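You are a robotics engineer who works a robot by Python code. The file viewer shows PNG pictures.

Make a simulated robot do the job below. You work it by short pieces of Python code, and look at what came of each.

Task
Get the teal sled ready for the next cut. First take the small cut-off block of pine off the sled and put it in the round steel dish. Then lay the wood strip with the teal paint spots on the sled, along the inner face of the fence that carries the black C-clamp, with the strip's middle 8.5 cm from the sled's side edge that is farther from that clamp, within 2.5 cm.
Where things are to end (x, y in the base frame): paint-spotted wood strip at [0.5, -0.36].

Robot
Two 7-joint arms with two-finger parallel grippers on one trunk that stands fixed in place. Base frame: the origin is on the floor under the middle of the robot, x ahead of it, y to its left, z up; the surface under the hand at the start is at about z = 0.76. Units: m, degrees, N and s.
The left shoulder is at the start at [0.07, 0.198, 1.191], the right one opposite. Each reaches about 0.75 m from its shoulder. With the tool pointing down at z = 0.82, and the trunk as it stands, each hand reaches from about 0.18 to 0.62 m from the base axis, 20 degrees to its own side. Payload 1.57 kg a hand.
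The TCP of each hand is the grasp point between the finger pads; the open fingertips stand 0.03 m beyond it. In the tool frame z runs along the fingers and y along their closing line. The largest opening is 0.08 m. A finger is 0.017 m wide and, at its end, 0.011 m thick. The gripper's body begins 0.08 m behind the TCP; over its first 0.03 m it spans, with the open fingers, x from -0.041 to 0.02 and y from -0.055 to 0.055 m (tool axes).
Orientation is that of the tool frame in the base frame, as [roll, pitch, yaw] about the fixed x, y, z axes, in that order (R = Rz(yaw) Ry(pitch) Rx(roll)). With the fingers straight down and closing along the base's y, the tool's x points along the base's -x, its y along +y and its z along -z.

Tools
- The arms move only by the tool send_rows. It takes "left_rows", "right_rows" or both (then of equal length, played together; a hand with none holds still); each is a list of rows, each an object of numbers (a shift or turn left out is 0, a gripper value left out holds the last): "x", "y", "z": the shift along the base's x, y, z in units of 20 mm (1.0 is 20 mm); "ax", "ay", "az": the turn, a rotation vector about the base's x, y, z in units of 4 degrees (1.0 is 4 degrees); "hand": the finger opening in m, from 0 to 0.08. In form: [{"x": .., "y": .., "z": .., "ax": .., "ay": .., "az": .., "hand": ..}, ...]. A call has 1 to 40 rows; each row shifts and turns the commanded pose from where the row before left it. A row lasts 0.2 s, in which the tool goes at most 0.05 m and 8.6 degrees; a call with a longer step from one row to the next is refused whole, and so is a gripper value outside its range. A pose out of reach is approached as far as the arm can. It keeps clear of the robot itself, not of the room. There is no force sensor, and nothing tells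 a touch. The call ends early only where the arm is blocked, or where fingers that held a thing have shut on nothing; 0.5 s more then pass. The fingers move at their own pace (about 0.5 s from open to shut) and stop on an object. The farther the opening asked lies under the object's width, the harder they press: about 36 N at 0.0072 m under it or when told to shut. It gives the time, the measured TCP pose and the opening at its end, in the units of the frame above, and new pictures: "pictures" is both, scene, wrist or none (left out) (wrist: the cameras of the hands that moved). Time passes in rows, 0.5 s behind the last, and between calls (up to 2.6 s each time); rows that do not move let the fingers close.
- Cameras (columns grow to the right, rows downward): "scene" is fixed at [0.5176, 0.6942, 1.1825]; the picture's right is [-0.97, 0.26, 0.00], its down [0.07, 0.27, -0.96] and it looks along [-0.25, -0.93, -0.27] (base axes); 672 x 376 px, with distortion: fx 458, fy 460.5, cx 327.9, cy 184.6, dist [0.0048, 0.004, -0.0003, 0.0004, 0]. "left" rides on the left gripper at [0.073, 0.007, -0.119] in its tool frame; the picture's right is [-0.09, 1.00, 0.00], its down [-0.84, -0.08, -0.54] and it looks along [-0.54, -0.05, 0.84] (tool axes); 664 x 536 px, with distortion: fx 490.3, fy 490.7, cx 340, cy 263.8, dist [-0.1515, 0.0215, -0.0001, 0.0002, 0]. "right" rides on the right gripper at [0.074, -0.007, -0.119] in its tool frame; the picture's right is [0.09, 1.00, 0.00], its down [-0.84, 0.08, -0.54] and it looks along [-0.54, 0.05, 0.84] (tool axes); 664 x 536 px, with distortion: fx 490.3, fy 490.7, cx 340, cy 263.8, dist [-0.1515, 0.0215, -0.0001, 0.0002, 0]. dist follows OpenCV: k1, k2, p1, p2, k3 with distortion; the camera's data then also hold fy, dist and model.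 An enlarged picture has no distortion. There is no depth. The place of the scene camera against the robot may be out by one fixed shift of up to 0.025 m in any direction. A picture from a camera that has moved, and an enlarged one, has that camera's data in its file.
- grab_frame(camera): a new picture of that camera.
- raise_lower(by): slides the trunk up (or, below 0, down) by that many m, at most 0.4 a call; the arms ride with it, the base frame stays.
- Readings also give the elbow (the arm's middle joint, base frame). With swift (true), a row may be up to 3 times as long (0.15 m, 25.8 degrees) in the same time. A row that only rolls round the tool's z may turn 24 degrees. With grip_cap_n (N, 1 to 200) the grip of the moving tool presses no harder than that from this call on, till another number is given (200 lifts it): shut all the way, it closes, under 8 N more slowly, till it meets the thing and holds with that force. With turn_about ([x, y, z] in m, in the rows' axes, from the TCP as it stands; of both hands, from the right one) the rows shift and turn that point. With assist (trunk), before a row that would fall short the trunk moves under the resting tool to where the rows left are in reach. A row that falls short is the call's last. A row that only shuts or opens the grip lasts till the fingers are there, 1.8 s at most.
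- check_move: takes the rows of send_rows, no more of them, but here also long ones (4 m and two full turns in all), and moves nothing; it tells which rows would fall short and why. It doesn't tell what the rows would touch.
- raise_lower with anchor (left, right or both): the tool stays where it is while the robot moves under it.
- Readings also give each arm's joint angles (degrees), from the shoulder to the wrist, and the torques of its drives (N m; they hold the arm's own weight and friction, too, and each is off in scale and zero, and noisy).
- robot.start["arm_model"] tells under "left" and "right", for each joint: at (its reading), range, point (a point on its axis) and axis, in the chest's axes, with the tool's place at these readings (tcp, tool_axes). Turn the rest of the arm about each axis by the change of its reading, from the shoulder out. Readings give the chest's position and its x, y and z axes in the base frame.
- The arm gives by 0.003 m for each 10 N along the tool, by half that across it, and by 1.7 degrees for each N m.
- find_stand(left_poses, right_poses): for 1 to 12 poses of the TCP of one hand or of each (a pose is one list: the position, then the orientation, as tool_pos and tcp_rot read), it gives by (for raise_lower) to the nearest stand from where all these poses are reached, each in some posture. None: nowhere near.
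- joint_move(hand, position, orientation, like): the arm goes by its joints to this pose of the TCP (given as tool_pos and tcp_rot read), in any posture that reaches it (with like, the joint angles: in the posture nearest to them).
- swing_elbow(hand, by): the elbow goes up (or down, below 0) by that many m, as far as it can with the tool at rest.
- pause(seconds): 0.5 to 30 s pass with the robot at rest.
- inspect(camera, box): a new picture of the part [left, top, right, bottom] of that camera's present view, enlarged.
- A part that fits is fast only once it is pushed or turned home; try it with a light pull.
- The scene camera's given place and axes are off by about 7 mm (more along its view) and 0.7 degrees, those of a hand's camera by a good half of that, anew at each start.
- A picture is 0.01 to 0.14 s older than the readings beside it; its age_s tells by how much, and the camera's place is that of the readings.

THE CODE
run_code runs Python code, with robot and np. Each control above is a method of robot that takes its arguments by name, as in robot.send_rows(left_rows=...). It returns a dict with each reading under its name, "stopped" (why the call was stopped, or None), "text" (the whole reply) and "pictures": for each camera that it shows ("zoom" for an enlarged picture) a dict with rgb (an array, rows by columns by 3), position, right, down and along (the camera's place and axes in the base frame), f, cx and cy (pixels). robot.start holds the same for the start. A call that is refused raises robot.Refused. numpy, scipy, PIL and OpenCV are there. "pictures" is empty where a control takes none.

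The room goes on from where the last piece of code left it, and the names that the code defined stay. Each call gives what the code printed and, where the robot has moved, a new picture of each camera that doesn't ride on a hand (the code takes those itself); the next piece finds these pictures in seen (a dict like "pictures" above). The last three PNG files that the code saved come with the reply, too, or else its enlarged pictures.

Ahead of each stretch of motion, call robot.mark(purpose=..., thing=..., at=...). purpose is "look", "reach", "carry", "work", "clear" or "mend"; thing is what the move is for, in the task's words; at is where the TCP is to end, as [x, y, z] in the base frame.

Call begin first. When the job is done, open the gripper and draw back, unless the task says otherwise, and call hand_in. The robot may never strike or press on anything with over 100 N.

Request:
begin()

```text
The code runs in /workdir/runs/start0.
t: 0.0
left_tool_pos: [0.5128, 0.0531, 1.1394]
left_tcp_rot: [179.8, -0.1, -179.9]
left_gripper_width: 0.0798
left_joint angles: [96.4, 16.2, -67.2, 77.4, 90.9, -115.3, 62.7]
left_joint torques: [13.49, -2.24, 4.94, 1.19, -0.62, 0.07, -0.3]
left_elbow: [0.3112, 0.2413, 1.2299]
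right_tool_pos: [0.4137, -0.3799, 1.1581]
right_tcp_rot: [179.9, -0.2, 180.0]
right_gripper_width: 0.08
right_joint angles: [-7.2, 142.9, -10.6, 81.7, -34.7, 83.2, 166.4]
right_joint torques: [7.12, 7.0, 4.1, -4.7, 0.76, 0.07, 0.03]
right_elbow: [0.1223, -0.3536, 1.3828]
trunk travel left (down, up): [-0.764, 0.176]
chest position: [0.0028, -0.0016, 1.1899]
chest axes: [[1.0, 0.0, -0.0027], [0.0, 1.0, 0.001], [0.0027, -0.001, 1.0]]
at 0 s; pictures: scene
```

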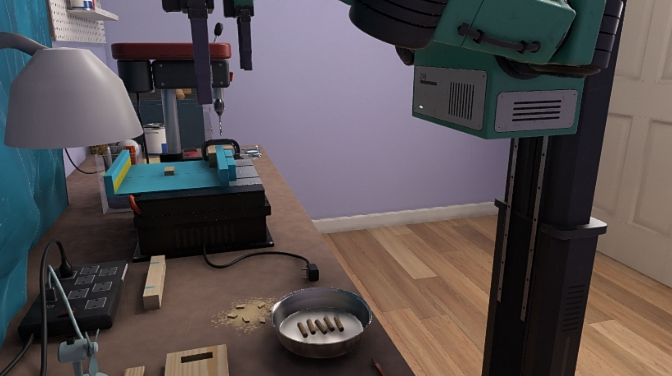

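```python
from PIL import Image
import json
def save(p,name):
    Image.fromarray(np.asarray(p['rgb']).astype(np.uint8)).save(name)
print({k:v for k,v in robot.start.items() if k not in ('pictures','text')})
P={}
for c in ['left','right']:
    r=robot.grab_frame(camera=c)
    P[c+'0']=r['pictures'][c]; save(P[c+'0'],c+'0.png')
    print({k:v for k,v in P[c+'0'].items() if k!='rgb'})
P['s0']=robot.start['pictures']['scene']
print({k:v for k,v in P['s0'].items() if k!='rgb'})
r=robot.inspect(camera='scene',box=[90,120,290,240]); P['z0']=r['pictures']['zoom']; save(P['z0'],'z0.png')
print({k:v for k,v in P['z0'].items() if k!='rgb'},P['z0']['rgb'].shape)
```

```text
{'stopped': None, 't': 0.0, 'left_tool_pos': [0.5128, 0.0531, 1.1394], 'left_tcp_rot': [179.8, -0.1, -179.9], 'left_gripper_width': 0.0798, 'left_joint angles': [96.4, 16.2, -67.2, 77.4, 90.9, -115.3, 62.7], 'left_joint torques': [13.49, -2.24, 4.94, 1.19, -0.62, 0.07, -0.3], 'left_elbow': [0.3112, 0.2413, 1.2299], 'right_tool_pos': [0.4137, -0.3799, 1.1581], 'right_tcp_rot': [179.9, -0.2, 180.0], 'right_gripper_width': 0.08, 'right_joint angles': [-7.2, 142.9, -10.6, 81.7, -34.7, 83.2, 166.4], 'right_joint torques': [7.12, 7.0, 4.1, -4.7, 0.76, 0.07, 0.03], 'right_elbow': [0.1223, -0.3536, 1.3828], 'trunk travel left (down, up)': [-0.764, 0.176], 'chest position': [0.0028, -0.0016, 1.1899], 'chest axes': [[1.0, 0.0, -0.0027], [0.0, 1.0, 0.001], [0.0027, -0.001, 1.0]], 'arm_model': {'left': {'at': [96.43, 16.23, -67.18, 77.44, 90.88, -115.28, 62.7], 'range': [[-66.0, 170.0], [-23.0, 147.0], [-147.0, 147.0], [2.0, 144.0], [-164.0, 164.0], [-115.0, 115.0], [-172.0, 172.0]], 'point': [[0.0668, 0.1348, 0.0003], [0.0668, 0.1996, 0.0003], [0.1383, 0.2205, 0.0085], [0.3109, 0.2449, 0.0393], [0.3733, 0.1846, 0.0789], [0.5045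, 0.0553, 0.1624], [0.5048, 0.0552, 0.1074]], 'axis': [[0.0, -1.0, 0.001], [-0.1146, 0.001, 0.9934], [-0.9538, -0.2796, -0.1098], [0.2133, -0.3733, -0.9029], [-0.4138, 0.8026, -0.4296], [-0.8882, -0.4595, -0.0029], [-0.0039, 0.0011, 1.0]], 'slides': [False, False, False, False, False, False, False], 'tcp': [0.5054, 0.0551, -0.0476], 'tool_axes': [[-1.0, -0.001, -0.0039], [-0.001, 1.0, -0.0011], [0.0039, -0.0011, -1.0]]}, 'right': {'at': [-7.24, 142.87, -10.6, 81.67, -34.67, 83.19, 166.45], 'range': [[-66.0, 170.0], [-23.0, 147.0], [-147.0, 147.0], [2.0, 144.0], [-164.0, 164.0], [-115.0, 115.0], [-172.0, 172.0]], 'point': [[0.0668, -0.1323, 0.0006], [0.0668, -0.1971, 0.0007], [0.0741, -0.2423, 0.06], [0.1181, -0.3518, 0.1921], [0.205, -0.389, 0.2044], [0.4058, -0.3783, 0.1823], [0.406, -0.3784, 0.1273]], 'axis': [[0.0, -1.0, 0.001], [-0.9924, 0.0001, 0.1233], [0.0983, -0.6028, 0.7918], [0.2557, 0.7843, 0.5653], [0.9658, -0.2327, -0.1141], [0.2342, 0.9722, 0.0001], [0.0044, -0.001, -1.0]], 'slides': [False, False, False, False, False, False, False], 'tcp': [0.4067, -0.3785, -0.0277], 'tool_axes': [[-1.0, -0.0001, -0.0044], [-0.0001, 1.0, -0.001], [0.0044, -0.001, -1.0]]}}}
{'position': array([0.4379, 0.0595, 1.2596]), 'right': array([9.100e-02, 9.958e-01, 9.000e-04]), 'down': array([ 0.8383, -0.0771,  0.5397]), 'along': array([ 0.5375, -0.0484, -0.8419]), 'f': 490.3, 'cx': 340.0, 'cy': 263.8, 'fy': 490.7, 'dist': array([-1.515e-01,  2.150e-02, -1.000e-04,  2.000e-04,  0.000e+00]), 'model': 'radial', 'age_s': 0.072}
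{'position': array([ 0.3394, -0.3877,  1.2778]), 'right': array([-9.200e-02,  9.957e-01,  6.000e-04]), 'down': array([0.8374, 0.077 , 0.541 ]), 'along': array([ 0.5387,  0.0502, -0.841 ]), 'f': 490.3, 'cx': 340.0, 'cy': 263.8, 'fy': 490.7, 'dist': array([-1.515e-01,  2.150e-02, -1.000e-04,  2.000e-04,  0.000e+00]), 'model': 'radial', 'age_s': 0.078}
{'position': array([0.5176, 0.6942, 1.1825]), 'right': array([-0.9664,  0.2572,  0.    ]), 'down': array([ 0.0707,  0.2655, -0.9615]), 'along': array([-0.2473, -0.9292, -0.2748]), 'f': 458.0, 'cx': 327.9, 'cy': 184.6, 'fy': 460.5, 'dist': array([ 0.0048,  0.004 , -0.0003,  0.0004,  0.    ]), 'model': 'radial', 'age_s': 0.088}
{'position': array([0.5176, 0.6942, 1.1825]), 'right': array([-0.9664,  0.2572,  0.    ]), 'down': array([ 0.0707,  0.2655, -0.9615]), 'along': array([-0.2473, -0.9292, -0.2748]), 'f': 1449.4, 'cx': 772.0, 'cy': 203.2, 'age_s': 0.088} (378, 672, 3)
at 0 s; pictures: left0.png, right0.png, z0.png
```

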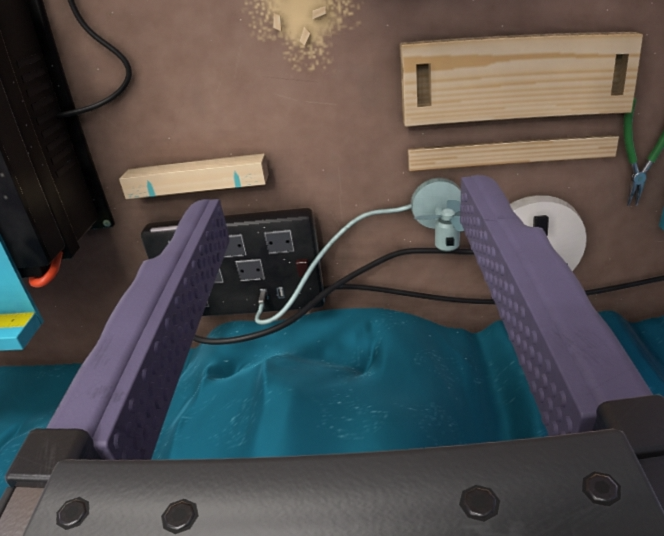

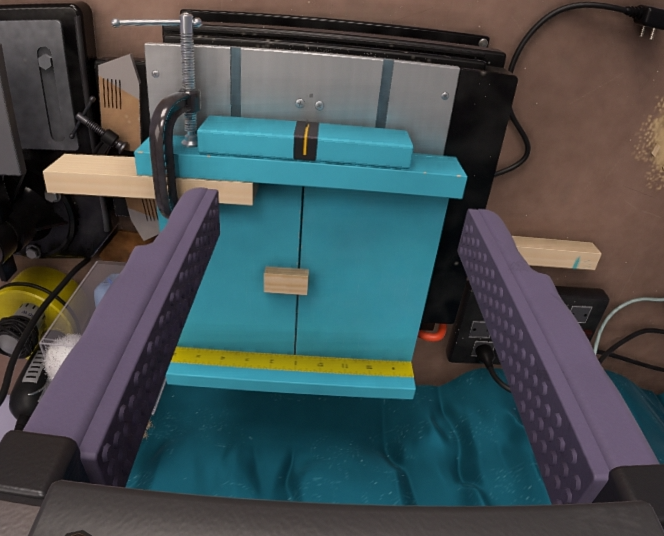

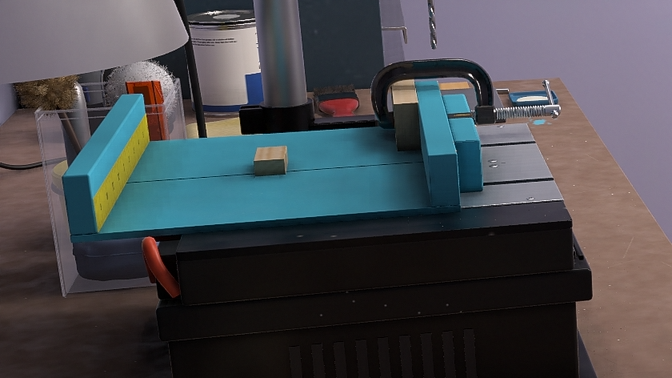

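```python
def insp(cam,box,name):
    r=robot.inspect(camera=cam,box=box); P[name]=r['pictures']['zoom']; save(P[name],name+'.png'); 
    print(name,{k:v for k,v in P[name].items() if k!='rgb'},P[name]['rgb'].shape)
insp('right',[130,80,490,420],'zr1')
insp('left',[100,110,300,250],'zl1')
insp('scene',[110,240,230,320],'zs1')
```

```text
zr1 {'position': array([ 0.3394, -0.3877,  1.2778]), 'right': array([-9.200e-02,  9.957e-01,  6.000e-04]), 'down': array([0.8374, 0.077 , 0.541 ]), 'along': array([ 0.5387,  0.0502, -0.841 ]), 'f': 736.1, 'cx': 381.4, 'cy': 290.7, 'age_s': 0.078} (536, 664, 3)
zl1 {'position': array([0.4379, 0.0595, 1.2596]), 'right': array([9.100e-02, 9.958e-01, 9.000e-04]), 'down': array([ 0.8383, -0.0771,  0.5397]), 'along': array([ 0.5375, -0.0484, -0.8419]), 'f': 1523.0, 'cx': 788.3, 'cy': 541.8, 'age_s': 0.072} (536, 664, 3)
zs1 {'position': array([0.5176, 0.6942, 1.1825]), 'right': array([-0.9664,  0.2572,  0.    ]), 'down': array([ 0.0707,  0.2655, -0.9615]), 'along': array([-0.2473, -0.9292, -0.2748]), 'f': 2174.9, 'cx': 1085.3, 'cy': -261.7, 'age_s': 0.088} (378, 672, 3)
at 0 s; pictures: zr1.png, zl1.png, zs1.png
```

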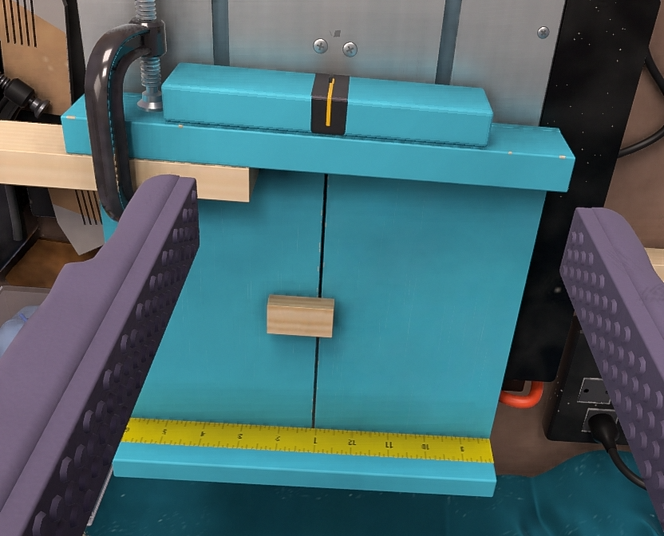

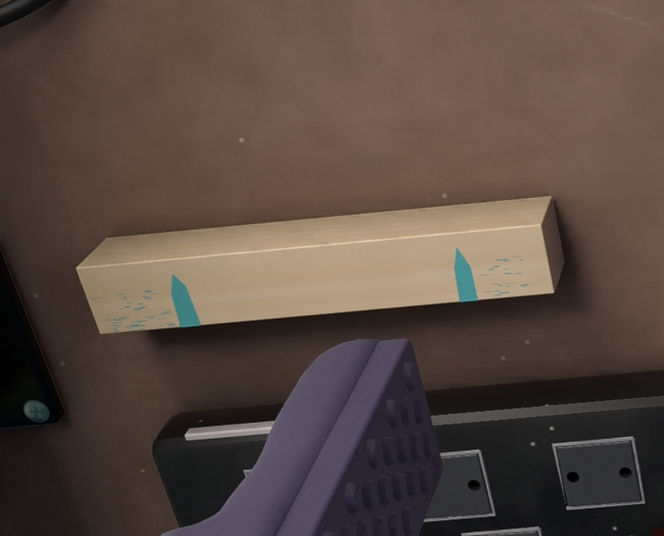

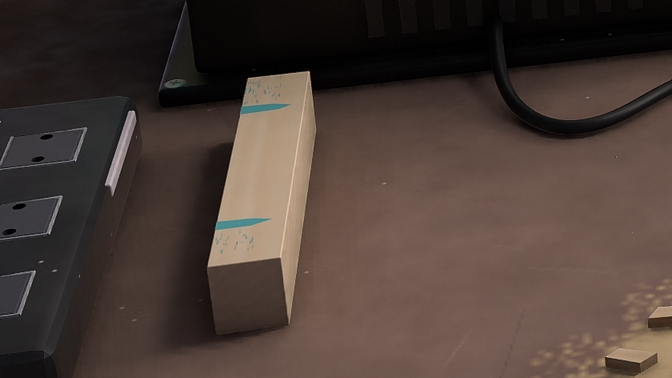

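```python
import cv2
np.set_printoptions(precision=4,suppress=True)
def ray(p,u,v):
    if 'dist' in p:
        K=np.array([[p['f'],0,p['cx']],[0,p.get('fy',p['f']),p['cy']],[0,0,1]])
        x,y=cv2.undistortPointsIter(np.array([[[u,v]]],float),K,np.array(p['dist']),None,None,(3,50,1e-9))[0,0]
    else:
        x=(u-p['cx'])/p['f']; y=(v-p['cy'])/p['f']
    d=x*np.array(p['right'])+y*np.array(p['down'])+np.array(p['along'])
    return np.array(p['position']),d/np.linalg.norm(d)
def onz(p,u,v,z):
    o,d=ray(p,u,v); return o+d*(z-o[2])/d[2]
def tri(*obs):
    A=np.zeros((3,3));b=np.zeros(3);R=[]
    for p,u,v in obs:
        o,d=ray(p,u,v);M=np.eye(3)-np.outer(d,d);A+=M;b+=M@o;R.append((o,M))
    X=np.linalg.solve(A,b)
    return X,np.array([np.linalg.norm(M@(X-o)) for o,M in R])
def proj(p,X):
    d=np.array(X)-p['position']; z=d@p['along']; x=d@p['right']/z;y=d@p['down']/z
    if 'dist' in p:
        k1,k2,p1,p2,k3=p['dist'];r2=x*x+y*y;s=1+k1*r2+k2*r2*r2
        x,y=x*s+2*p1*x*y+p2*(r2+2*x*x),y*s+p1*(r2+2*y*y)+2*p2*x*y
    return np.array([p['cx']+p['f']*x,p['cy']+p.get('fy',p['f'])*y])
# strip
for a,b in [((77,268),(310,71)),((100,333),(248,78)),((541,225),(281,258)),((554,293),(208,266)),((552,197),(289,324))]:
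    print(tri((P['zl1'],*a),(P['zs1'],*b)))
insp('right',[240,240,340,320],'zr2')
insp('scene',[150,155,190,182],'zs2')
insp('scene',[190,130,280,200],'zs3')
```

```text
(array([ 0.6103, -0.1848,  0.8024]), array([0.0045, 0.0045]))
(array([ 0.6341, -0.1858,  0.8013]), array([0.005, 0.005]))
(array([ 0.6104, -0.0348,  0.7982]), array([0.0038, 0.0038]))
(array([ 0.634 , -0.0348,  0.7983]), array([0.0041, 0.0041]))
(array([ 0.6103, -0.0347,  0.7724]), array([0.0037, 0.0037]))
zr2 {'position': array([ 0.3394, -0.3877,  1.2778]), 'right': array([-0.092 ,  0.9957,  0.0006]), 'down': array([0.8374, 0.077 , 0.541 ]), 'along': array([ 0.5387,  0.0502, -0.841 ]), 'f': 3228.9, 'cx': 663.9, 'cy': 160.5, 'age_s': 0.078} (536, 664, 3)
zs2 {'position': array([0.5176, 0.6942, 1.1825]), 'right': array([-0.9664,  0.2572,  0.    ]), 'down': array([ 0.0707,  0.2655, -0.9615]), 'along': array([-0.2473, -0.9292, -0.2748]), 'f': 6432.2, 'cx': 2552.7, 'cy': 413.1, 'age_s': 0.088} (378, 672, 3)
zs3 {'position': array([0.5176, 0.6942, 1.1825]), 'right': array([-0.9664,  0.2572,  0.    ]), 'down': array([ 0.0707,  0.2655, -0.9615]), 'along': array([-0.2473, -0.9292, -0.2748]), 'f': 2483.8, 'cx': 839.6, 'cy': 294.1, 'age_s': 0.088} (378, 672, 3)
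at 0 s; pictures: zr2.png, zs2.png, zs3.png
```

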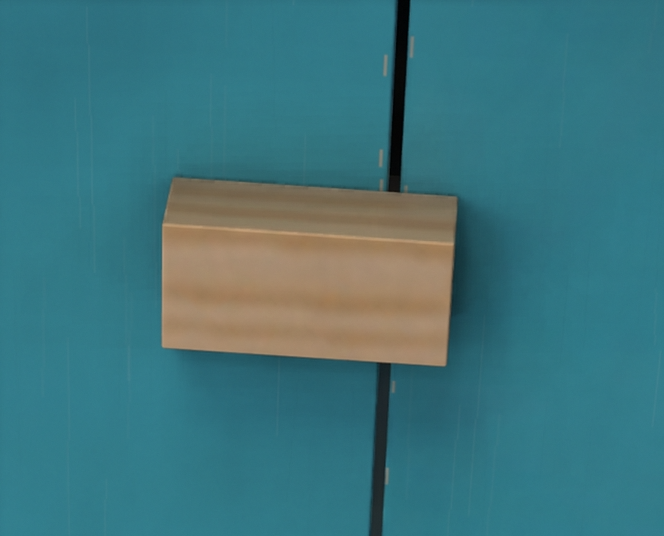

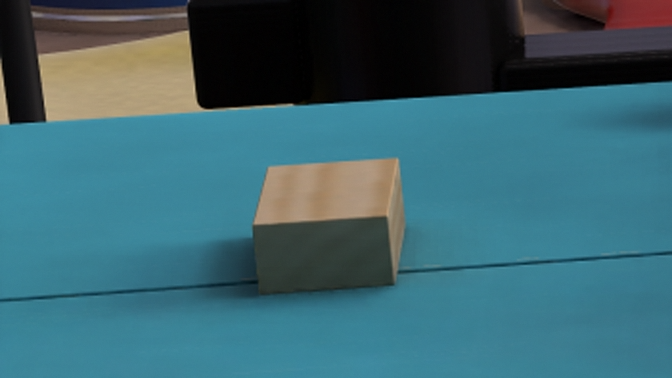

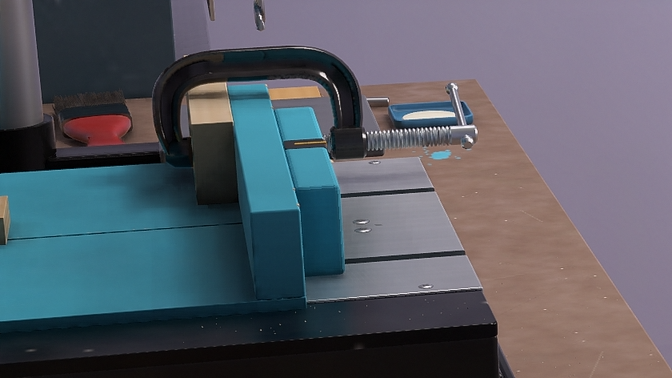

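```python
insp('right',[500,210,620,310],'zr3')
insp('scene',[250,270,400,370],'zs4')
insp('right',[360,130,520,420],'zr4')
```

```text
zr3 {'position': array([ 0.3394, -0.3877,  1.2778]), 'right': array([-0.092 ,  0.9957,  0.0006]), 'down': array([0.8374, 0.077 , 0.541 ]), 'along': array([ 0.5387,  0.0502, -0.841 ]), 'f': 2442.4, 'cx': -810.3, 'cy': 288.1, 'age_s': 0.078} (536, 664, 3)
zs4 {'position': array([0.5176, 0.6942, 1.1825]), 'right': array([-0.9664,  0.2572,  0.    ]), 'down': array([ 0.0707,  0.2655, -0.9615]), 'along': array([-0.2473, -0.9292, -0.2748]), 'f': 1740.2, 'cx': 346.9, 'cy': -322.7, 'age_s': 0.088} (378, 672, 3)
zr4 {'position': array([ 0.3394, -0.3877,  1.2778]), 'right': array([-0.092 ,  0.9957,  0.0006]), 'down': array([0.8374, 0.077 , 0.541 ]), 'along': array([ 0.5387,  0.0502, -0.841 ]), 'f': 875.7, 'cx': 147.1, 'cy': 246.7, 'age_s': 0.078} (536, 664, 3)
at 0 s; pictures: zr3.png, zs4.png, zr4.png
```

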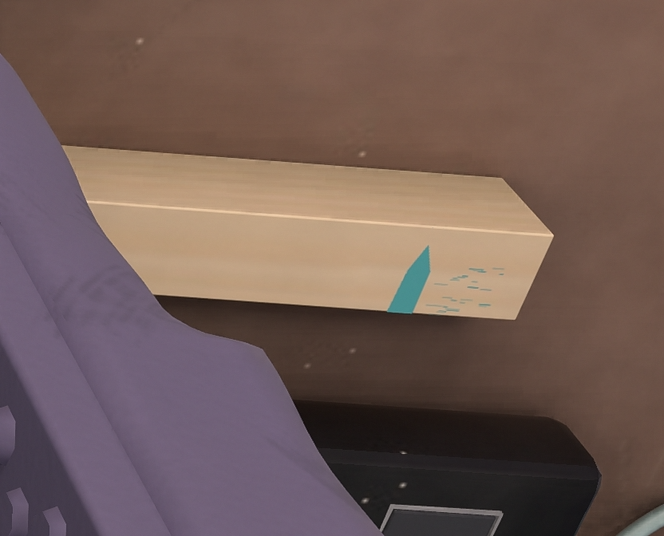

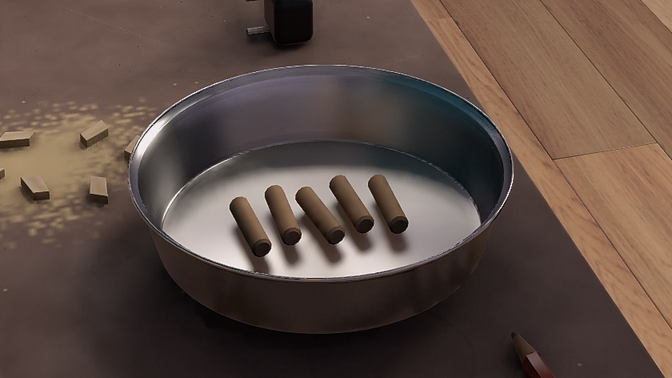

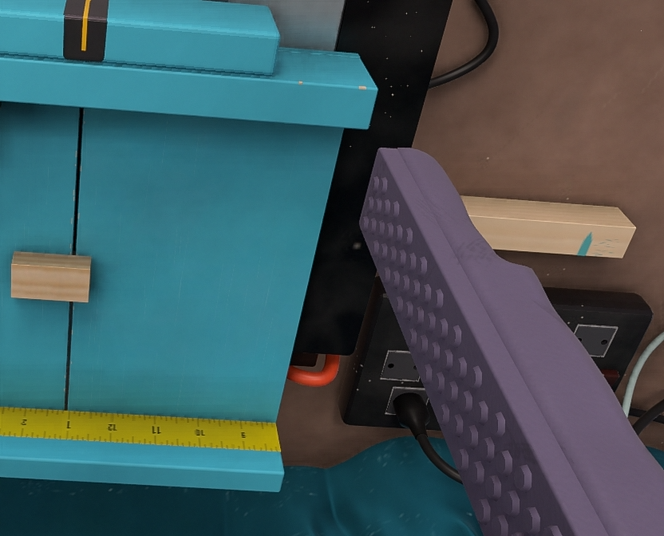

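```python
from scipy.optimize import least_squares
from scipy.spatial.transform import Rotation as Rot
camof=lambda n:{'zl':'L','zr':'R','zs':'S','z0':'S','s0':'S','le':'L','ri':'R'}[n[:2]]
OBS={
'st_a':[('zl1',77,268),('zs1',310,71)],
'st_b':[('zl1',100,333),('zs1',248,78)],
'st_c':[('zl1',541,225),('zs1',281,258),('zr3',553,236)],
'st_d':[('zl1',554,293),('zs1',208,266),('zr3',515,319)],
'st_cb':[('zl1',552,197),('zs1',289,324),('zr3',502,178)],
'tip1':[('zl1',457,247),('zs1',272,219),('zr3',428,245)],
'tip2':[('zl1',173,273),('zs1',291,104)],
'dot1':[('zl1',241,140),('zs1',384,184),('zr3',139,41)],
'dot2':[('zl1',444,196),('zs1',306,272),('zr3',362,154)],
'screw':[('zl1',36,411),('zs1',175,84)],
'b1':[('zr2',163,224),('zs2',399,158)],
'b2':[('zr2',454,243),('zs2',387,216)],
'b3':[('zr2',162,347),('zs2',268,166)],
'b4':[('zr2',447,366),('zs2',253,224)],
'b2b':[('zr2',457,197),('zs2',395,285)],
'f1':[('zr1',575,158),('zs3',299,208)],
'f2':[('zr1',568,191),('zs3',250,212)],
'f1b':[('zr1',559,128),('zs3',305,297)],
'f3':[('zr1',62,116),('zs3',266,84)],
'f4':[('zr1',66,152),('zs3',227,84)],
'stop1':[('zr1',248,201),('zs3',190,124)],
'stop2':[('zr1',249,168),('zs3',232,121)],
'sc1':[('zr1',320,46),('zs3',361,221)],
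'sc2':[('zr1',350,48),('zs3',363,230)],
'sc3':[('zr1',543,32),('zs3',425,286)],
'ff1':[('zr1',495,497),('z0',63,177)],
'ff2':[('zr1',495,477),('z0',88,175)],
}
def corr(p,c):
    q=dict(p);R=Rot.from_rotvec(c[3:]).as_matrix()
    q['position']=np.array(p['position'])+c[:3]
    for k in('right','down','along'): q[k]=R@np.array(p[k])
    return q
def bundle(OBS):
    names=list(OBS)
    X0=np.array([tri(*[(P[n],u,v) for n,u,v in OBS[k]])[0] for k in names])
    def res(x):
        C={'S':x[:6],'L':x[6:12],'R':x[12:18]};X=x[18:].reshape(-1,3);r=[]
        for k,Xi in zip(names,X):
            for n,u,v in OBS[k]:
                r+=list((proj(corr(P[n],C[camof(n)]),Xi)-[u,v])/max(1.,P[n]['f']/1500))
        r+=list(x[:3]/0.013)+list(x[3:6]/np.radians(.5))
        for o in(6,12): r+=list(x[o:o+3]/0.003)+list(x[o+3:o+6]/np.radians(.3))
        return np.array(r)
    s=least_squares(res,np.r_[np.zeros(18),X0.ravel()],x_scale=0.01,loss='soft_l1')
    return {'S':s.x[:6],'L':s.x[6:12],'R':s.x[12:18]},dict(zip(names,s.x[18:].reshape(-1,3))),s
C,X,s=bundle(OBS)
for k in C: print(k,C[k][:3],np.degrees(C[k][3:]))
for k in X: print(k,X[k])
print(np.round(s.fun,1))
```

```text
S [-0.0015  0.0011 -0.0119] [ 0.0937 -0.3196 -0.3468]
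L [-0.0005 -0.0001  0.001 ] [-0.1179  0.0426  0.1004]
R [ 0.0006  0.     -0.0005] [ 0.0968  0.0541 -0.0463]
st_a [ 0.611  -0.1931  0.7874]
st_b [ 0.6349 -0.1937  0.7869]
st_c [ 0.6108 -0.0379  0.7852]
st_d [ 0.6347 -0.0378  0.7854]
st_cb [ 0.6108 -0.0379  0.7587]
tip1 [ 0.6158 -0.0667  0.7858]
tip2 [ 0.6158 -0.1622  0.7872]
dot1 [ 0.582  -0.1382  0.7588]
dot2 [ 0.6073 -0.0746  0.7586]
screw [ 0.6703 -0.2364  0.7694]
b1 [ 0.5917 -0.4327  0.9092]
b2 [ 0.5917 -0.3928  0.9087]
b3 [ 0.6128 -0.4327  0.9091]
b4 [ 0.6127 -0.3926  0.9089]
b2b [ 0.5918 -0.393   0.8969]
f1 [ 0.4732 -0.2776  0.9325]
f2 [ 0.4916 -0.2768  0.9322]
f1b [ 0.472  -0.2783  0.8954]
f3 [ 0.4737 -0.5286  0.9342]
f4 [ 0.4919 -0.5289  0.9351]
stop1 [ 0.5109 -0.4399  0.9347]
stop2 [ 0.4924 -0.4393  0.9351]
sc1 [ 0.4405 -0.4091  0.8923]
sc2 [ 0.4404 -0.3938  0.8919]
sc3 [ 0.4236 -0.2965  0.8913]
ff1 [ 0.7167 -0.2754  0.9347]
ff2 [ 0.7021 -0.2779  0.9336]
[-0.  -0.3 -0.5 -0.2  0.   0.2  0.3  0.1  0.2  0.1 -0.4 -0.4 -0.1 -0.6
 -0.1 -0.2 -0.1  0.1  0.1  0.2 -0.2 -0.3 -0.2  0.1  0.1  0.3  0.1  0.3
  0.1 -0.   0.  -0.3  0.   0.2  0.4  0.1 -0.1 -0.1 -0.1  0.1  0.   0.1
  0.1 -0.   0.1 -0.  -0.1  0.1  0.   0.1  0.2  0.1  0.  -0.2 -0.4 -0.2
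  0.  -0.1 -0.2 -0.1  0.  -0.  -0.1 -0.1  0.  -0.1 -0.2 -0.1  0.  -0.2
 -0.5 -0.3  0.1 -0.3 -0.4 -0.1 -0.   0.2  0.3  0.1 -0.1  0.9  1.4  0.2
  0.  -0.2 -0.3 -0.1 -0.   0.   0.1  0.  -0.1  0.3  0.4  0.2 -0.1  0.3
  0.5  0.2  0.1 -0.3 -0.4 -0.1 -0.   0.1  0.2  0.   0.  -0.  -0.  -0.
  0.  -0.3 -0.2 -0.2 -0.1  3.1  0.8  0.8 -0.1  0.1 -0.9  0.2 -0.6 -0.7
 -0.2 -0.   0.3 -0.4  0.1  0.3  0.2  0.  -0.2  0.3  0.2 -0.2]
at 0 s; pictures: none, as the robot has not moved
```

```python
Q=lambda n:corr(P[n],C[camof(n)])
rim=[(129,175),(513,170),(322,65),(320,281),(180,248),(460,247),(200,91),(440,88)]
def circ(pts):
    A=np.c_[2*pts[:,:2],np.ones(len(pts))];s=np.linalg.lstsq(A,(pts[:,:2]**2).sum(1),rcond=None)[0];r=np.sqrt(s[2]+s[0]**2+s[1]**2)
    return s[:2],r,np.std(np.linalg.norm(pts[:,:2]-s[:2],axis=1))
for z in(0.79,0.795,0.80,0.805,0.81):
    print(z,circ(np.array([onz(Q('zs4'),u,v,z) for u,v in rim])))
fl=[(163,222),(200,174),(260,148),(320,141),(390,149),(450,180),(479,215)]
print('floor',circ(np.array([onz(Q('zs4'),u,v,0.762) for u,v in fl])), onz(Q('zs4'),322,333,0.759))
for a,b in [((238,205),(261,248)),((273,193),(291,236)),((305,194),(335,236)),((339,183),(365,225)),((377,183),(399,225))]:
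    print('dowel',onz(Q('zs4'),*a,0.767),onz(Q('zs4'),*b,0.767))
AM=robot.start['arm_model']
def fk(side,q,chest=None,axes=None):
    m=AM[side];R=np.eye(3);t=np.zeros(3);pts=[]
    for i in range(7):
        p=np.array(m['point'][i]);a=np.array(m['axis'][i]);a=a/np.linalg.norm(a)
        pts.append(R@p+t)
        Ri=Rot.from_rotvec(a*np.radians(q[i]-m['at'][i])).as_matrix()
        t=R@(p-Ri@p)+t;R=R@Ri
    tcp=R@np.array(m['tcp'])+t;T=R@np.array(m['tool_axes']).T
    c=np.array(robot.start['chest position'] if chest is None else chest);A=np.array(robot.start['chest axes'] if axes is None else axes).T
    return A@tcp+c,A@T,np.array(pts)@A.T+c
print(fk('right',AM['right']['at']));print(fk('left',AM['left']['at']))
insp('scene',[150,0,290,115],'zs5')
insp('right',[60,170,260,440],'zr5')
insp('scene',[90,0,330,170],'zs6')
```

```text
0.79 (array([0.3655, 0.097 ]), np.float64(0.07760378853742508), np.float64(0.0007671208129466749))
0.795 (array([0.3675, 0.1048]), np.float64(0.07658418258243377), np.float64(0.0007570419113386752))
0.8 (array([0.3695, 0.1127]), np.float64(0.07556457662744276), np.float64(0.0007469630097306741))
0.805 (array([0.3715, 0.1205]), np.float64(0.07454497067245065), np.float64(0.0007368841081226358))
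0.81 (array([0.3735, 0.1284]), np.float64(0.07352536471745923), np.float64(0.000726805206514608))
floor (array([0.3666, 0.0989]), np.float64(0.06435445334472134), np.float64(0.0004695037946193325)) [0.382  0.1609 0.759 ]
dowel [0.3972 0.083  0.767 ] [0.3946 0.1145 0.767 ]
dowel [0.3815 0.0784 0.767 ] [0.3815 0.1098 0.767 ]
dowel [0.369  0.0827 0.767 ] [0.3647 0.1146 0.767 ]
dowel [0.3534 0.0786 0.767 ] [0.3512 0.1105 0.767 ]
dowel [0.3382 0.0829 0.767 ] [0.3381 0.1142 0.767 ]
(array([ 0.4094, -0.3801,  1.1607]), array([[-1.    , -0.0001,  0.0017],
       [-0.0001,  1.    ,  0.    ],
       [-0.0017,  0.    , -1.    ]]), array([[ 0.0696, -0.1339,  1.1902],
       [ 0.0696, -0.1987,  1.1902],
       [ 0.0771, -0.244 ,  1.2495],
       [ 0.1214, -0.3536,  1.3813],
       [ 0.2084, -0.3908,  1.3934],
       [ 0.4091, -0.3801,  1.3707],
       [ 0.4091, -0.3801,  1.3157]]))
(array([0.5081, 0.0535, 1.141 ]), array([[-1.    , -0.001 ,  0.0012],
       [-0.001 ,  1.    , -0.0001],
       [-0.0012, -0.0001, -1.    ]]), array([[0.0696, 0.1332, 1.1902],
       [0.0696, 0.198 , 1.1902],
       [0.1411, 0.2189, 1.1982],
       [0.3138, 0.2433, 1.2286],
       [0.3763, 0.1829, 1.268 ],
       [0.5077, 0.0535, 1.351 ],
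       [0.5079, 0.0535, 1.296 ]]))
zs5 {'position': array([0.5176, 0.6942, 1.1825]), 'right': array([-0.9664,  0.2572,  0.    ]), 'down': array([ 0.0707,  0.2655, -0.9615]), 'along': array([-0.2473, -0.9292, -0.2748]), 'f': 1513.7, 'cx': 692.5, 'cy': 606.0, 'age_s': 0.088} (378, 672, 3)
zr5 {'position': array([ 0.3394, -0.3877,  1.2778]), 'right': array([-0.092 ,  0.9957,  0.0006]), 'down': array([0.8374, 0.077 , 0.541 ]), 'along': array([ 0.5387,  0.0502, -0.841 ]), 'f': 907.4, 'cx': 686.3, 'cy': 184.0, 'age_s': 0.078} (536, 664, 3)
zs6 {'position': array([0.5176, 0.6942, 1.1825]), 'right': array([-0.9664,  0.2572,  0.    ]), 'down': array([ 0.0707,  0.2655, -0.9615]), 'along': array([-0.2473, -0.9292, -0.2748]), 'f': 1023.8, 'cx': 599.2, 'cy': 409.8, 'age_s': 0.088} (378, 672, 3)
at 0 s; pictures: zs5.png, zr5.png, zs6.png
```

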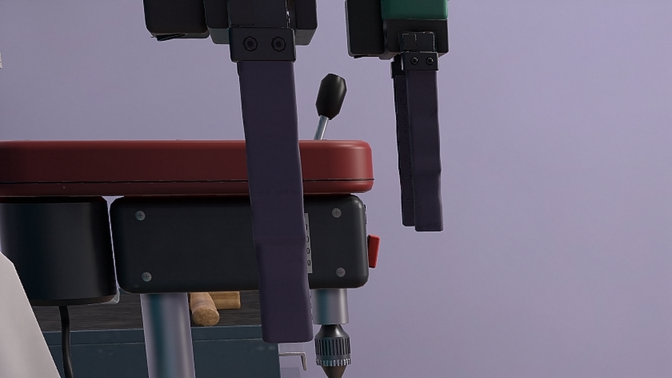

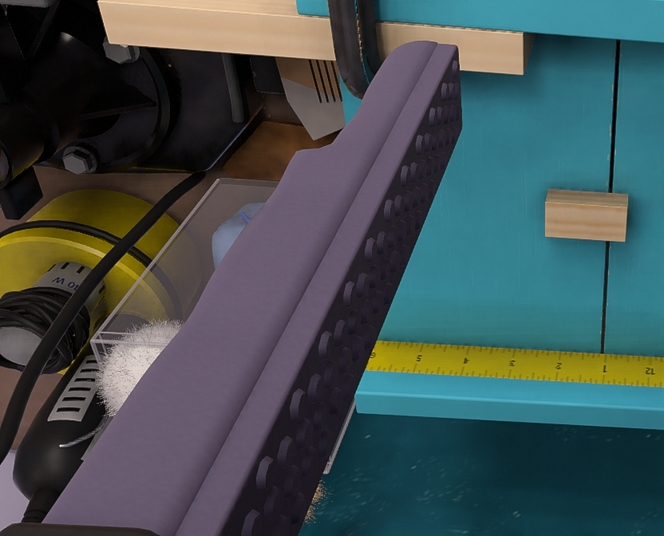

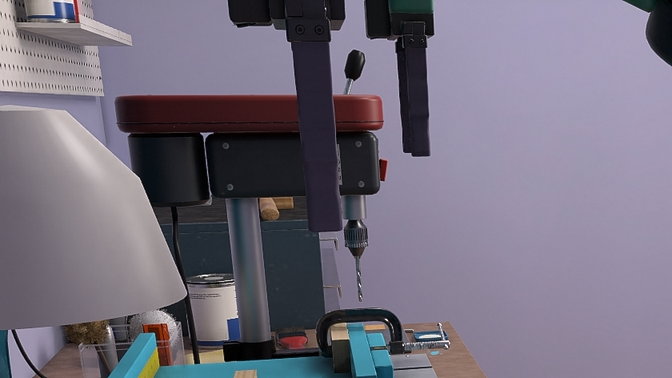

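```python
def Rt(rot): return Rot.from_euler('xyz',rot,degrees=True).as_matrix()
S=robot.start
pr=np.array(S['right_tool_pos']);Rr=Rt(S['right_tcp_rot'])
def ontool(p,u,v,pos,R,x):
    o,d=ray(p,u,v);o=R.T@(o-pos);d=R.T@d;return o+d*(x-o[0])/d[0]
for uv in [(458,46),(437,42),(405,43),(385,60),(365,100),(335,142),(297,152),(240,235),(190,315),(130,370),(50,520),(245,535)]:
    print(uv,ontool(Q('zr5'),*uv,pr,Rr,0.0087))
for nm,uv in [('zr1',(197,179)),('zr1',(577,208))]: print(ontool(Q(nm),*uv,pr,Rr,0.0085))
for nm,uv in [('zr1',(199,243)),('zr1',(560,270))]: print(ontool(Q(nm),*uv,pr,Rr,-0.0085))
pl=np.array(S['left_tool_pos']);Rl=Rt(S['left_tcp_rot'])
for pos,R in((pl,Rl),(pr,Rr)):
    for y in(0.045,-0.045):
        print([proj(Q('zs5'),pos+R@np.array([x,y,0.03])) for x in(-.0085,.0085)])
R0=np.diag([-1.,1,-1])
def ori(yaw=0,lx=0,ly=0):
    # yaw about z, then lean: fingers tip toward +y by ly, toward +x by lx
    return (Rot.from_euler('y',-lx,degrees=True)*Rot.from_euler('x',ly,degrees=True)*Rot.from_euler('z',yaw,degrees=True)).as_matrix()@R0
def eul(R): return [float(a) for a in Rot.from_matrix(R).as_euler('xyz',degrees=True)]
for nm,p,R in [('block%d'%l,[0.594,-0.413,0.93],ori(0,l)) for l in(10,15,20,25)]+[('strip %d %d'%(yw,l),[0.62,-0.1155,0.795],ori(yw,l)) for yw in(90,-90) for l in(0,4,7,10,15,20)]+[('dish',[0.367,0.06,0.795],ori(90,0))]:
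    r=robot.find_stand(right_poses=[list(p)+eul(R)]);print(nm,r['text'])
```

```text
(458, 46) [ 0.0087 -0.0394  0.0192]
(437, 42) [ 0.0087 -0.043   0.0201]
(405, 43) [ 0.0087 -0.0479  0.0187]
(385, 60) [ 0.0087 -0.0493  0.0119]
(365, 100) [ 0.0087 -0.0485 -0.0015]
(335, 142) [ 0.0087 -0.0489 -0.0137]
(297, 152) [ 0.0087 -0.0528 -0.0169]
(240, 235) [ 0.0087 -0.0526 -0.0353]
(190, 315) [ 0.0087 -0.0521 -0.049 ]
(130, 370) [ 0.0087 -0.054  -0.0569]
(50, 520) [ 0.0087 -0.052  -0.0733]
(245, 535) [ 0.0087 -0.0367 -0.0736]
[ 0.0085 -0.0393  0.0196]
[0.0085 0.0399 0.0209]
[-0.0085 -0.0403  0.023 ]
[-0.0085  0.0407  0.0237]
[array([262.5821, 339.621 ]), array([309.0627, 338.0339])]
[array([262.3306, 318.7799]), array([302.9063, 317.5306])]
[array([417.2735, 237.3984]), array([443.4066, 236.8798])]
[array([405.3064, 232.4472]), array([429.4632, 231.9884])]
block10 by: None
block15 by: 0.0
block20 by: 0.0
block25 by: 0.0
strip 90 0 by: None
strip 90 4 by: None
strip 90 7 by: None
strip 90 10 by: -0.2
strip 90 15 by: -0.2
strip 90 20 by: -0.2
strip -90 0 by: None
strip -90 4 by: None
strip -90 7 by: None
strip -90 10 by: -0.2
strip -90 15 by: -0.2
strip -90 20 by: -0.2
dish by: 0.0
at 0 s; pictures: scene
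```

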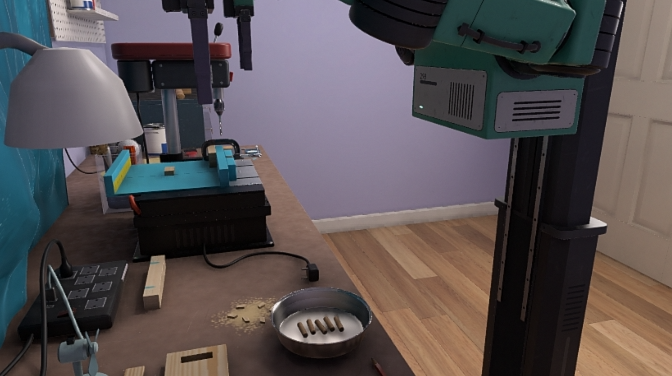

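```python
insp('left',[170,160,520,260],'zl2')
insp('right',[170,170,520,280],'zr6')
for nm,uv in [('zl1',(407,339)),('left0',(461,179))]: print(ontool(P[nm],*uv,pl,Rl,0.0085))
print(ontool(P['zl1'],441,462,pl,Rl,-0.0085))
from scipy.spatial.transform import Slerp
from scipy.interpolate import PchipInterpolator
def mkrows(p0,Ra,wps,step=0.03,ang=6.5,ease=True):
    # smooth path through waypoints [(pos,R,hand)], gives rows
    ps=[np.array(p0,float)]+[np.array(w[0],float) for w in wps];Rs=[Ra]+[w[1] for w in wps]
    L=[max(np.linalg.norm(ps[i+1]-ps[i])/step,np.degrees(Rot.from_matrix(Rs[i+1]@Rs[i].T).magnitude())/ang,1e-3) for i in range(len(wps))]
    T=np.r_[0,np.cumsum(L)];n=int(np.ceil(T[-1]+(1 if ease else 0)))
    w=np.ones(n)
    if ease and n>2: w[0]=w[-1]=0.5
    ts=np.minimum(np.r_[0,np.cumsum(w)]/w.sum()*T[-1],T[-1])
    pp=PchipInterpolator(T,np.array(ps))(ts);RR=Slerp(T,Rot.from_matrix(np.array(Rs)))(ts)
    rows=[]
    for i in range(n):
        d=(pp[i+1]-pp[i])/0.02;a=np.degrees((RR[i+1]*RR[i].inv()).as_rotvec())/4
        r=dict(zip(('x','y','z','ax','ay','az'),map(float,np.r_[d,a])))
        k=min(np.searchsorted(T,ts[i+1]-1e-9)-1,len(wps)-1)
        if len(wps[k])>2 and wps[k][2] is not None: r['hand']=wps[k][2]
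        rows.append(r)
    return rows
Rb=ori(0,20);zb=Rb[:,2]
tipb=np.array([0.603,-0.4127,0.902]);gb=tipb-0.03*zb
r1=mkrows(pr,Rr,[(gb-0.07*zb,Rb,0.066)])
print(len(r1),robot.check_move(right_rows=r1))
```

```text
zl2 {'position': array([0.4379, 0.0595, 1.2596]), 'right': array([0.091 , 0.9958, 0.0009]), 'down': array([ 0.8383, -0.0771,  0.5397]), 'along': array([ 0.5375, -0.0484, -0.8419]), 'f': 905.4, 'cx': 322.1, 'cy': 370.0, 'age_s': 0.072} (536, 664, 3)
zr6 {'position': array([ 0.3394, -0.3877,  1.2778]), 'right': array([-0.092 ,  0.9957,  0.0006]), 'down': array([0.8374, 0.077 , 0.541 ]), 'along': array([ 0.5387,  0.0502, -0.841 ]), 'f': 906.4, 'cx': 322.1, 'cy': 341.7, 'age_s': 0.078} (536, 664, 3)
[ 0.0085 -0.0411  0.0303]
[0.0085 0.0407 0.0301]
[-0.0085 -0.0416  0.0332]
9 {'stopped': None, 'text': 'every row is in reach', 'every row is in reach': '', 'pictures': {}}
at 0 s; pictures: scene, zl2.png, zr6.png
```

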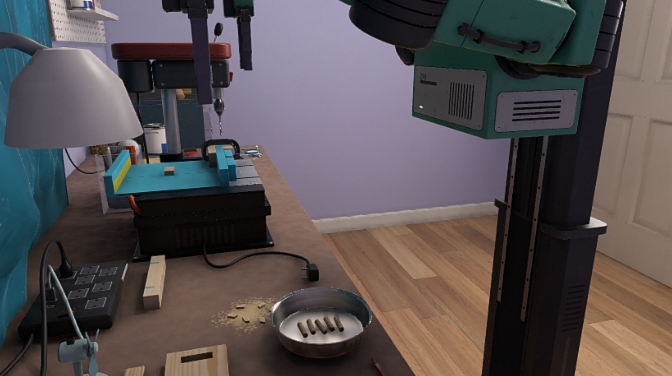

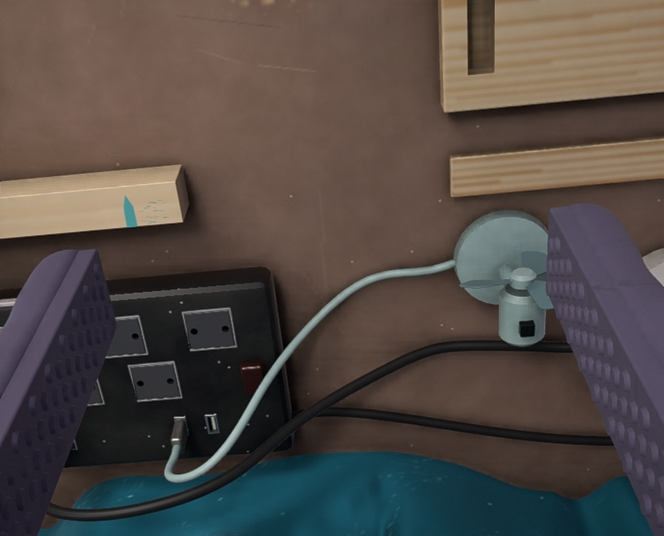

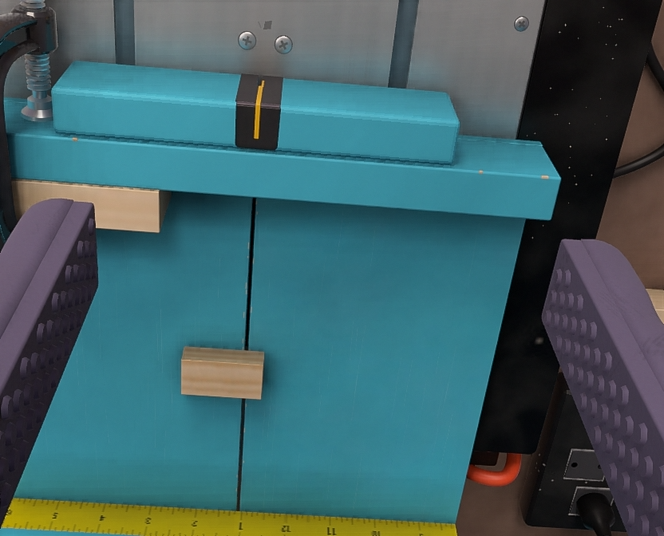

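```python
POSE={}
for n in P:
    c=camof(n)
    POSE[n]=(c,)+((pl,Rl,0.0798) if c=='L' else (pr,Rr,0.08) if c=='R' else (np.zeros(3),np.eye(3),0))
def corr2(n,C):
    c,pos,R,w=POSE[n];k=C[c]
    return corr(P[n],np.r_[R@k[:3],R@k[3:]])
TIPS=[('zl1',407,339,1,-1),('zl2',549,209,1,1),('zl1',441,462,-1,-1),('zl2',549,290,-1,1),('zr6',94,204,1,-1),('zr6',561,240,1,1),('zr6',98,284,-1,-1),('zr6',542,316,-1,1)]
KNOWN=[('zs5',264,343,pl+Rl@[-.0085,.046,.03]),('zs5',313,341,pl+Rl@[.0085,.046,.03]),('zs5',416,231,pr+Rr@[-.0085,.046,.03]),('zs5',443,230,pr+Rr@[.0085,.046,.03])]
def bundle(OBS,sig=0.002):
    names=list(OBS)
    X0=np.array([tri(*[(P[n],u,v) for n,u,v in OBS[k]])[0] for k in names])
    def res(x):
        C={'S':x[:6],'L':x[6:12],'R':x[12:18]};X=x[18:].reshape(-1,3);r=[];QQ={}
        def q(n):
            if n not in QQ: QQ[n]=corr2(n,C)
            return QQ[n]
        for k,Xi in zip(names,X):
            for n,u,v in OBS[k]:
                r+=list((proj(q(n),Xi)-[u,v])/max(1.,P[n]['f']/1500))
        for n,u,v,sx,sy in TIPS:
            c,pos,R,w=POSE[n]
            r+=list((proj(q(n),pos+R@[sx*.0088,sy*(w/2+.001),.03])-[u,v])/(P[n]['f']*0.0007/0.17))
        for n,u,v,Xk in KNOWN:
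            r+=list((proj(q(n),Xk)-[u,v])/(P[n]['f']*sig/np.linalg.norm(Xk-P[n]['position'])))
        r+=list(x[:3]/0.013)+list(x[3:6]/np.radians(.5))
        for o in(6,12): r+=list(x[o:o+3]/0.003)+list(x[o+3:o+6]/np.radians(.3))
        return np.array(r)
    s=least_squares(res,np.r_[np.zeros(18),X0.ravel()],x_scale=0.01,loss='soft_l1')
    return {'S':s.x[:6],'L':s.x[6:12],'R':s.x[12:18]},dict(zip(names,s.x[18:].reshape(-1,3))),s
OBS.pop('ff2')
C,X,s=bundle(OBS)
Q=lambda n:corr2(n,C)
for k in C: print(k,C[k][:3],np.degrees(C[k][3:]))
for k in X: print(k,X[k])
print(np.round(s.fun[-42:],1))
```

```text
S [ 0.0003  0.0046 -0.0054] [ 0.6365 -0.364  -0.4778]
L [-0.0008 -0.0003 -0.0003] [-0.112   0.1175  0.0749]
R [ 0.0018 -0.0002  0.0048] [-0.2283 -0.12    0.2807]
st_a [ 0.612  -0.1935  0.7825]
st_b [ 0.6361 -0.1941  0.7819]
st_c [ 0.6121 -0.0372  0.7813]
st_d [ 0.6361 -0.0372  0.7816]
st_cb [ 0.6121 -0.0371  0.7547]
tip1 [ 0.617  -0.0662  0.7818]
tip2 [ 0.6169 -0.1623  0.7825]
dot1 [ 0.5828 -0.1377  0.7544]
dot2 [ 0.6085 -0.0739  0.7544]
screw [ 0.6716 -0.2374  0.7638]
b1 [ 0.5917 -0.4334  0.9036]
b2 [ 0.5917 -0.3933  0.9034]
b3 [ 0.6128 -0.4335  0.9035]
b4 [ 0.6127 -0.3932  0.9036]
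b2b [ 0.5918 -0.3934  0.8916]
f1 [ 0.4726 -0.2774  0.9283]
f2 [ 0.4911 -0.2768  0.928 ]
f1b [ 0.4715 -0.278   0.891 ]
f3 [ 0.4727 -0.5295  0.9277]
f4 [ 0.491  -0.5299  0.9286]
stop1 [ 0.5102 -0.4404  0.9292]
stop2 [ 0.4916 -0.4396  0.9296]
sc1 [ 0.4396 -0.409   0.8868]
sc2 [ 0.4396 -0.3936  0.8864]
sc3 [ 0.423  -0.2961  0.8867]
ff1 [ 0.7176 -0.2759  0.9306]
[-0.  -0.9  0.4 -0.7  0.2  1.9 -0.7  1.1  0.1 -1.7  0.2 -1.5  0.3  0.6
 -0.5  0.8  0.  -0.4 -0.5 -0.3 -0.1  0.4 -0.4  0.5  0.   0.4 -0.4  1.3
 -0.7 -1.  -0.3 -0.1 -0.1 -0.4  0.4  0.2  0.6 -0.1  1.6 -0.8 -0.4  0.9]
at 0 s; pictures: none, as the robot has not moved
```

```python
Rb=ori(0,18);zb=Rb[:,2]
tipb=np.array([0.603,-0.4132,0.899]);gb=tipb-0.03*zb
cur={'p':pr.copy(),'R':Rr.copy()}
def show(r):
    for k in('stopped','t','right_tool_pos','right_tcp_rot','right_gripper_width','right_joint angles','right_joint torques','right_elbow','left_tool_pos','chest position'): print(k,r.get(k))
def go(wps,step=0.03,ang=6.5,pre=[],post=[],**kw):
    global last
    rows=pre+mkrows(cur['p'],cur['R'],wps,step,ang)+post
    c=robot.check_move(right_rows=rows)
    if 'every row is in reach' not in c['text']:
        print('NOT SENT',c['text']);return None
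    last=robot.send_rows(right_rows=rows,**kw)
    cur['p']=np.array(wps[-1][0],float);cur['R']=wps[-1][1]
    print('cmd',cur['p'],np.round(eul(cur['R']),1));show(last);return last
def look(cam,box,name):
    if box is None:
        P[name]=robot.grab_frame(camera=cam)['pictures'][cam]
    else: P[name]=robot.inspect(camera=cam,box=box)['pictures']['zoom']
    save(P[name],name+'.png')
    POSE[name]=('S',np.zeros(3),np.eye(3),0) if cam=='scene' else (cam[0].upper(),np.array(last[cam+'_tool_pos']),Rt(last[cam+'_tcp_rot']),last[cam+'_gripper_width'])
print(robot.check_move(right_rows=mkrows(pr,Rr,[(gb-0.05*zb,Rb,0.062),(gb-[0,0,0.005],Rb,0.062)]))['text'])
robot.mark(purpose='reach',thing='small cut-off block of pine',at=[float(a) for a in gb])
go([(gb-0.05*zb,Rb,0.062)])
look('right',None,'ri1')
look('scene',[130,110,230,195],'zs7')
look('right',[220,100,460,290],'zr7')
```

```text
every row is in reach
cmd [ 0.5783 -0.4132  0.9751] [180.  18. 180.]
stopped None
t 2.6
right_tool_pos [0.5777, -0.4132, 0.9765]
right_tcp_rot [179.9, 18.0, 179.8]
right_gripper_width 0.0622
right_joint angles [-56.2, 136.6, 8.8, 56.9, -26.4, 48.1, 158.0]
right_joint torques [11.95, 3.76, 3.27, -4.84, 0.74, -0.16, 0.04]
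right_elbow [0.2381, -0.368, 1.2695]
left_tool_pos [0.5123, 0.0536, 1.1399]
chest position [0.0033, -0.0016, 1.1896]
at 3 s; pictures: scene, ri1.png, zs7.png, zr7.png
```

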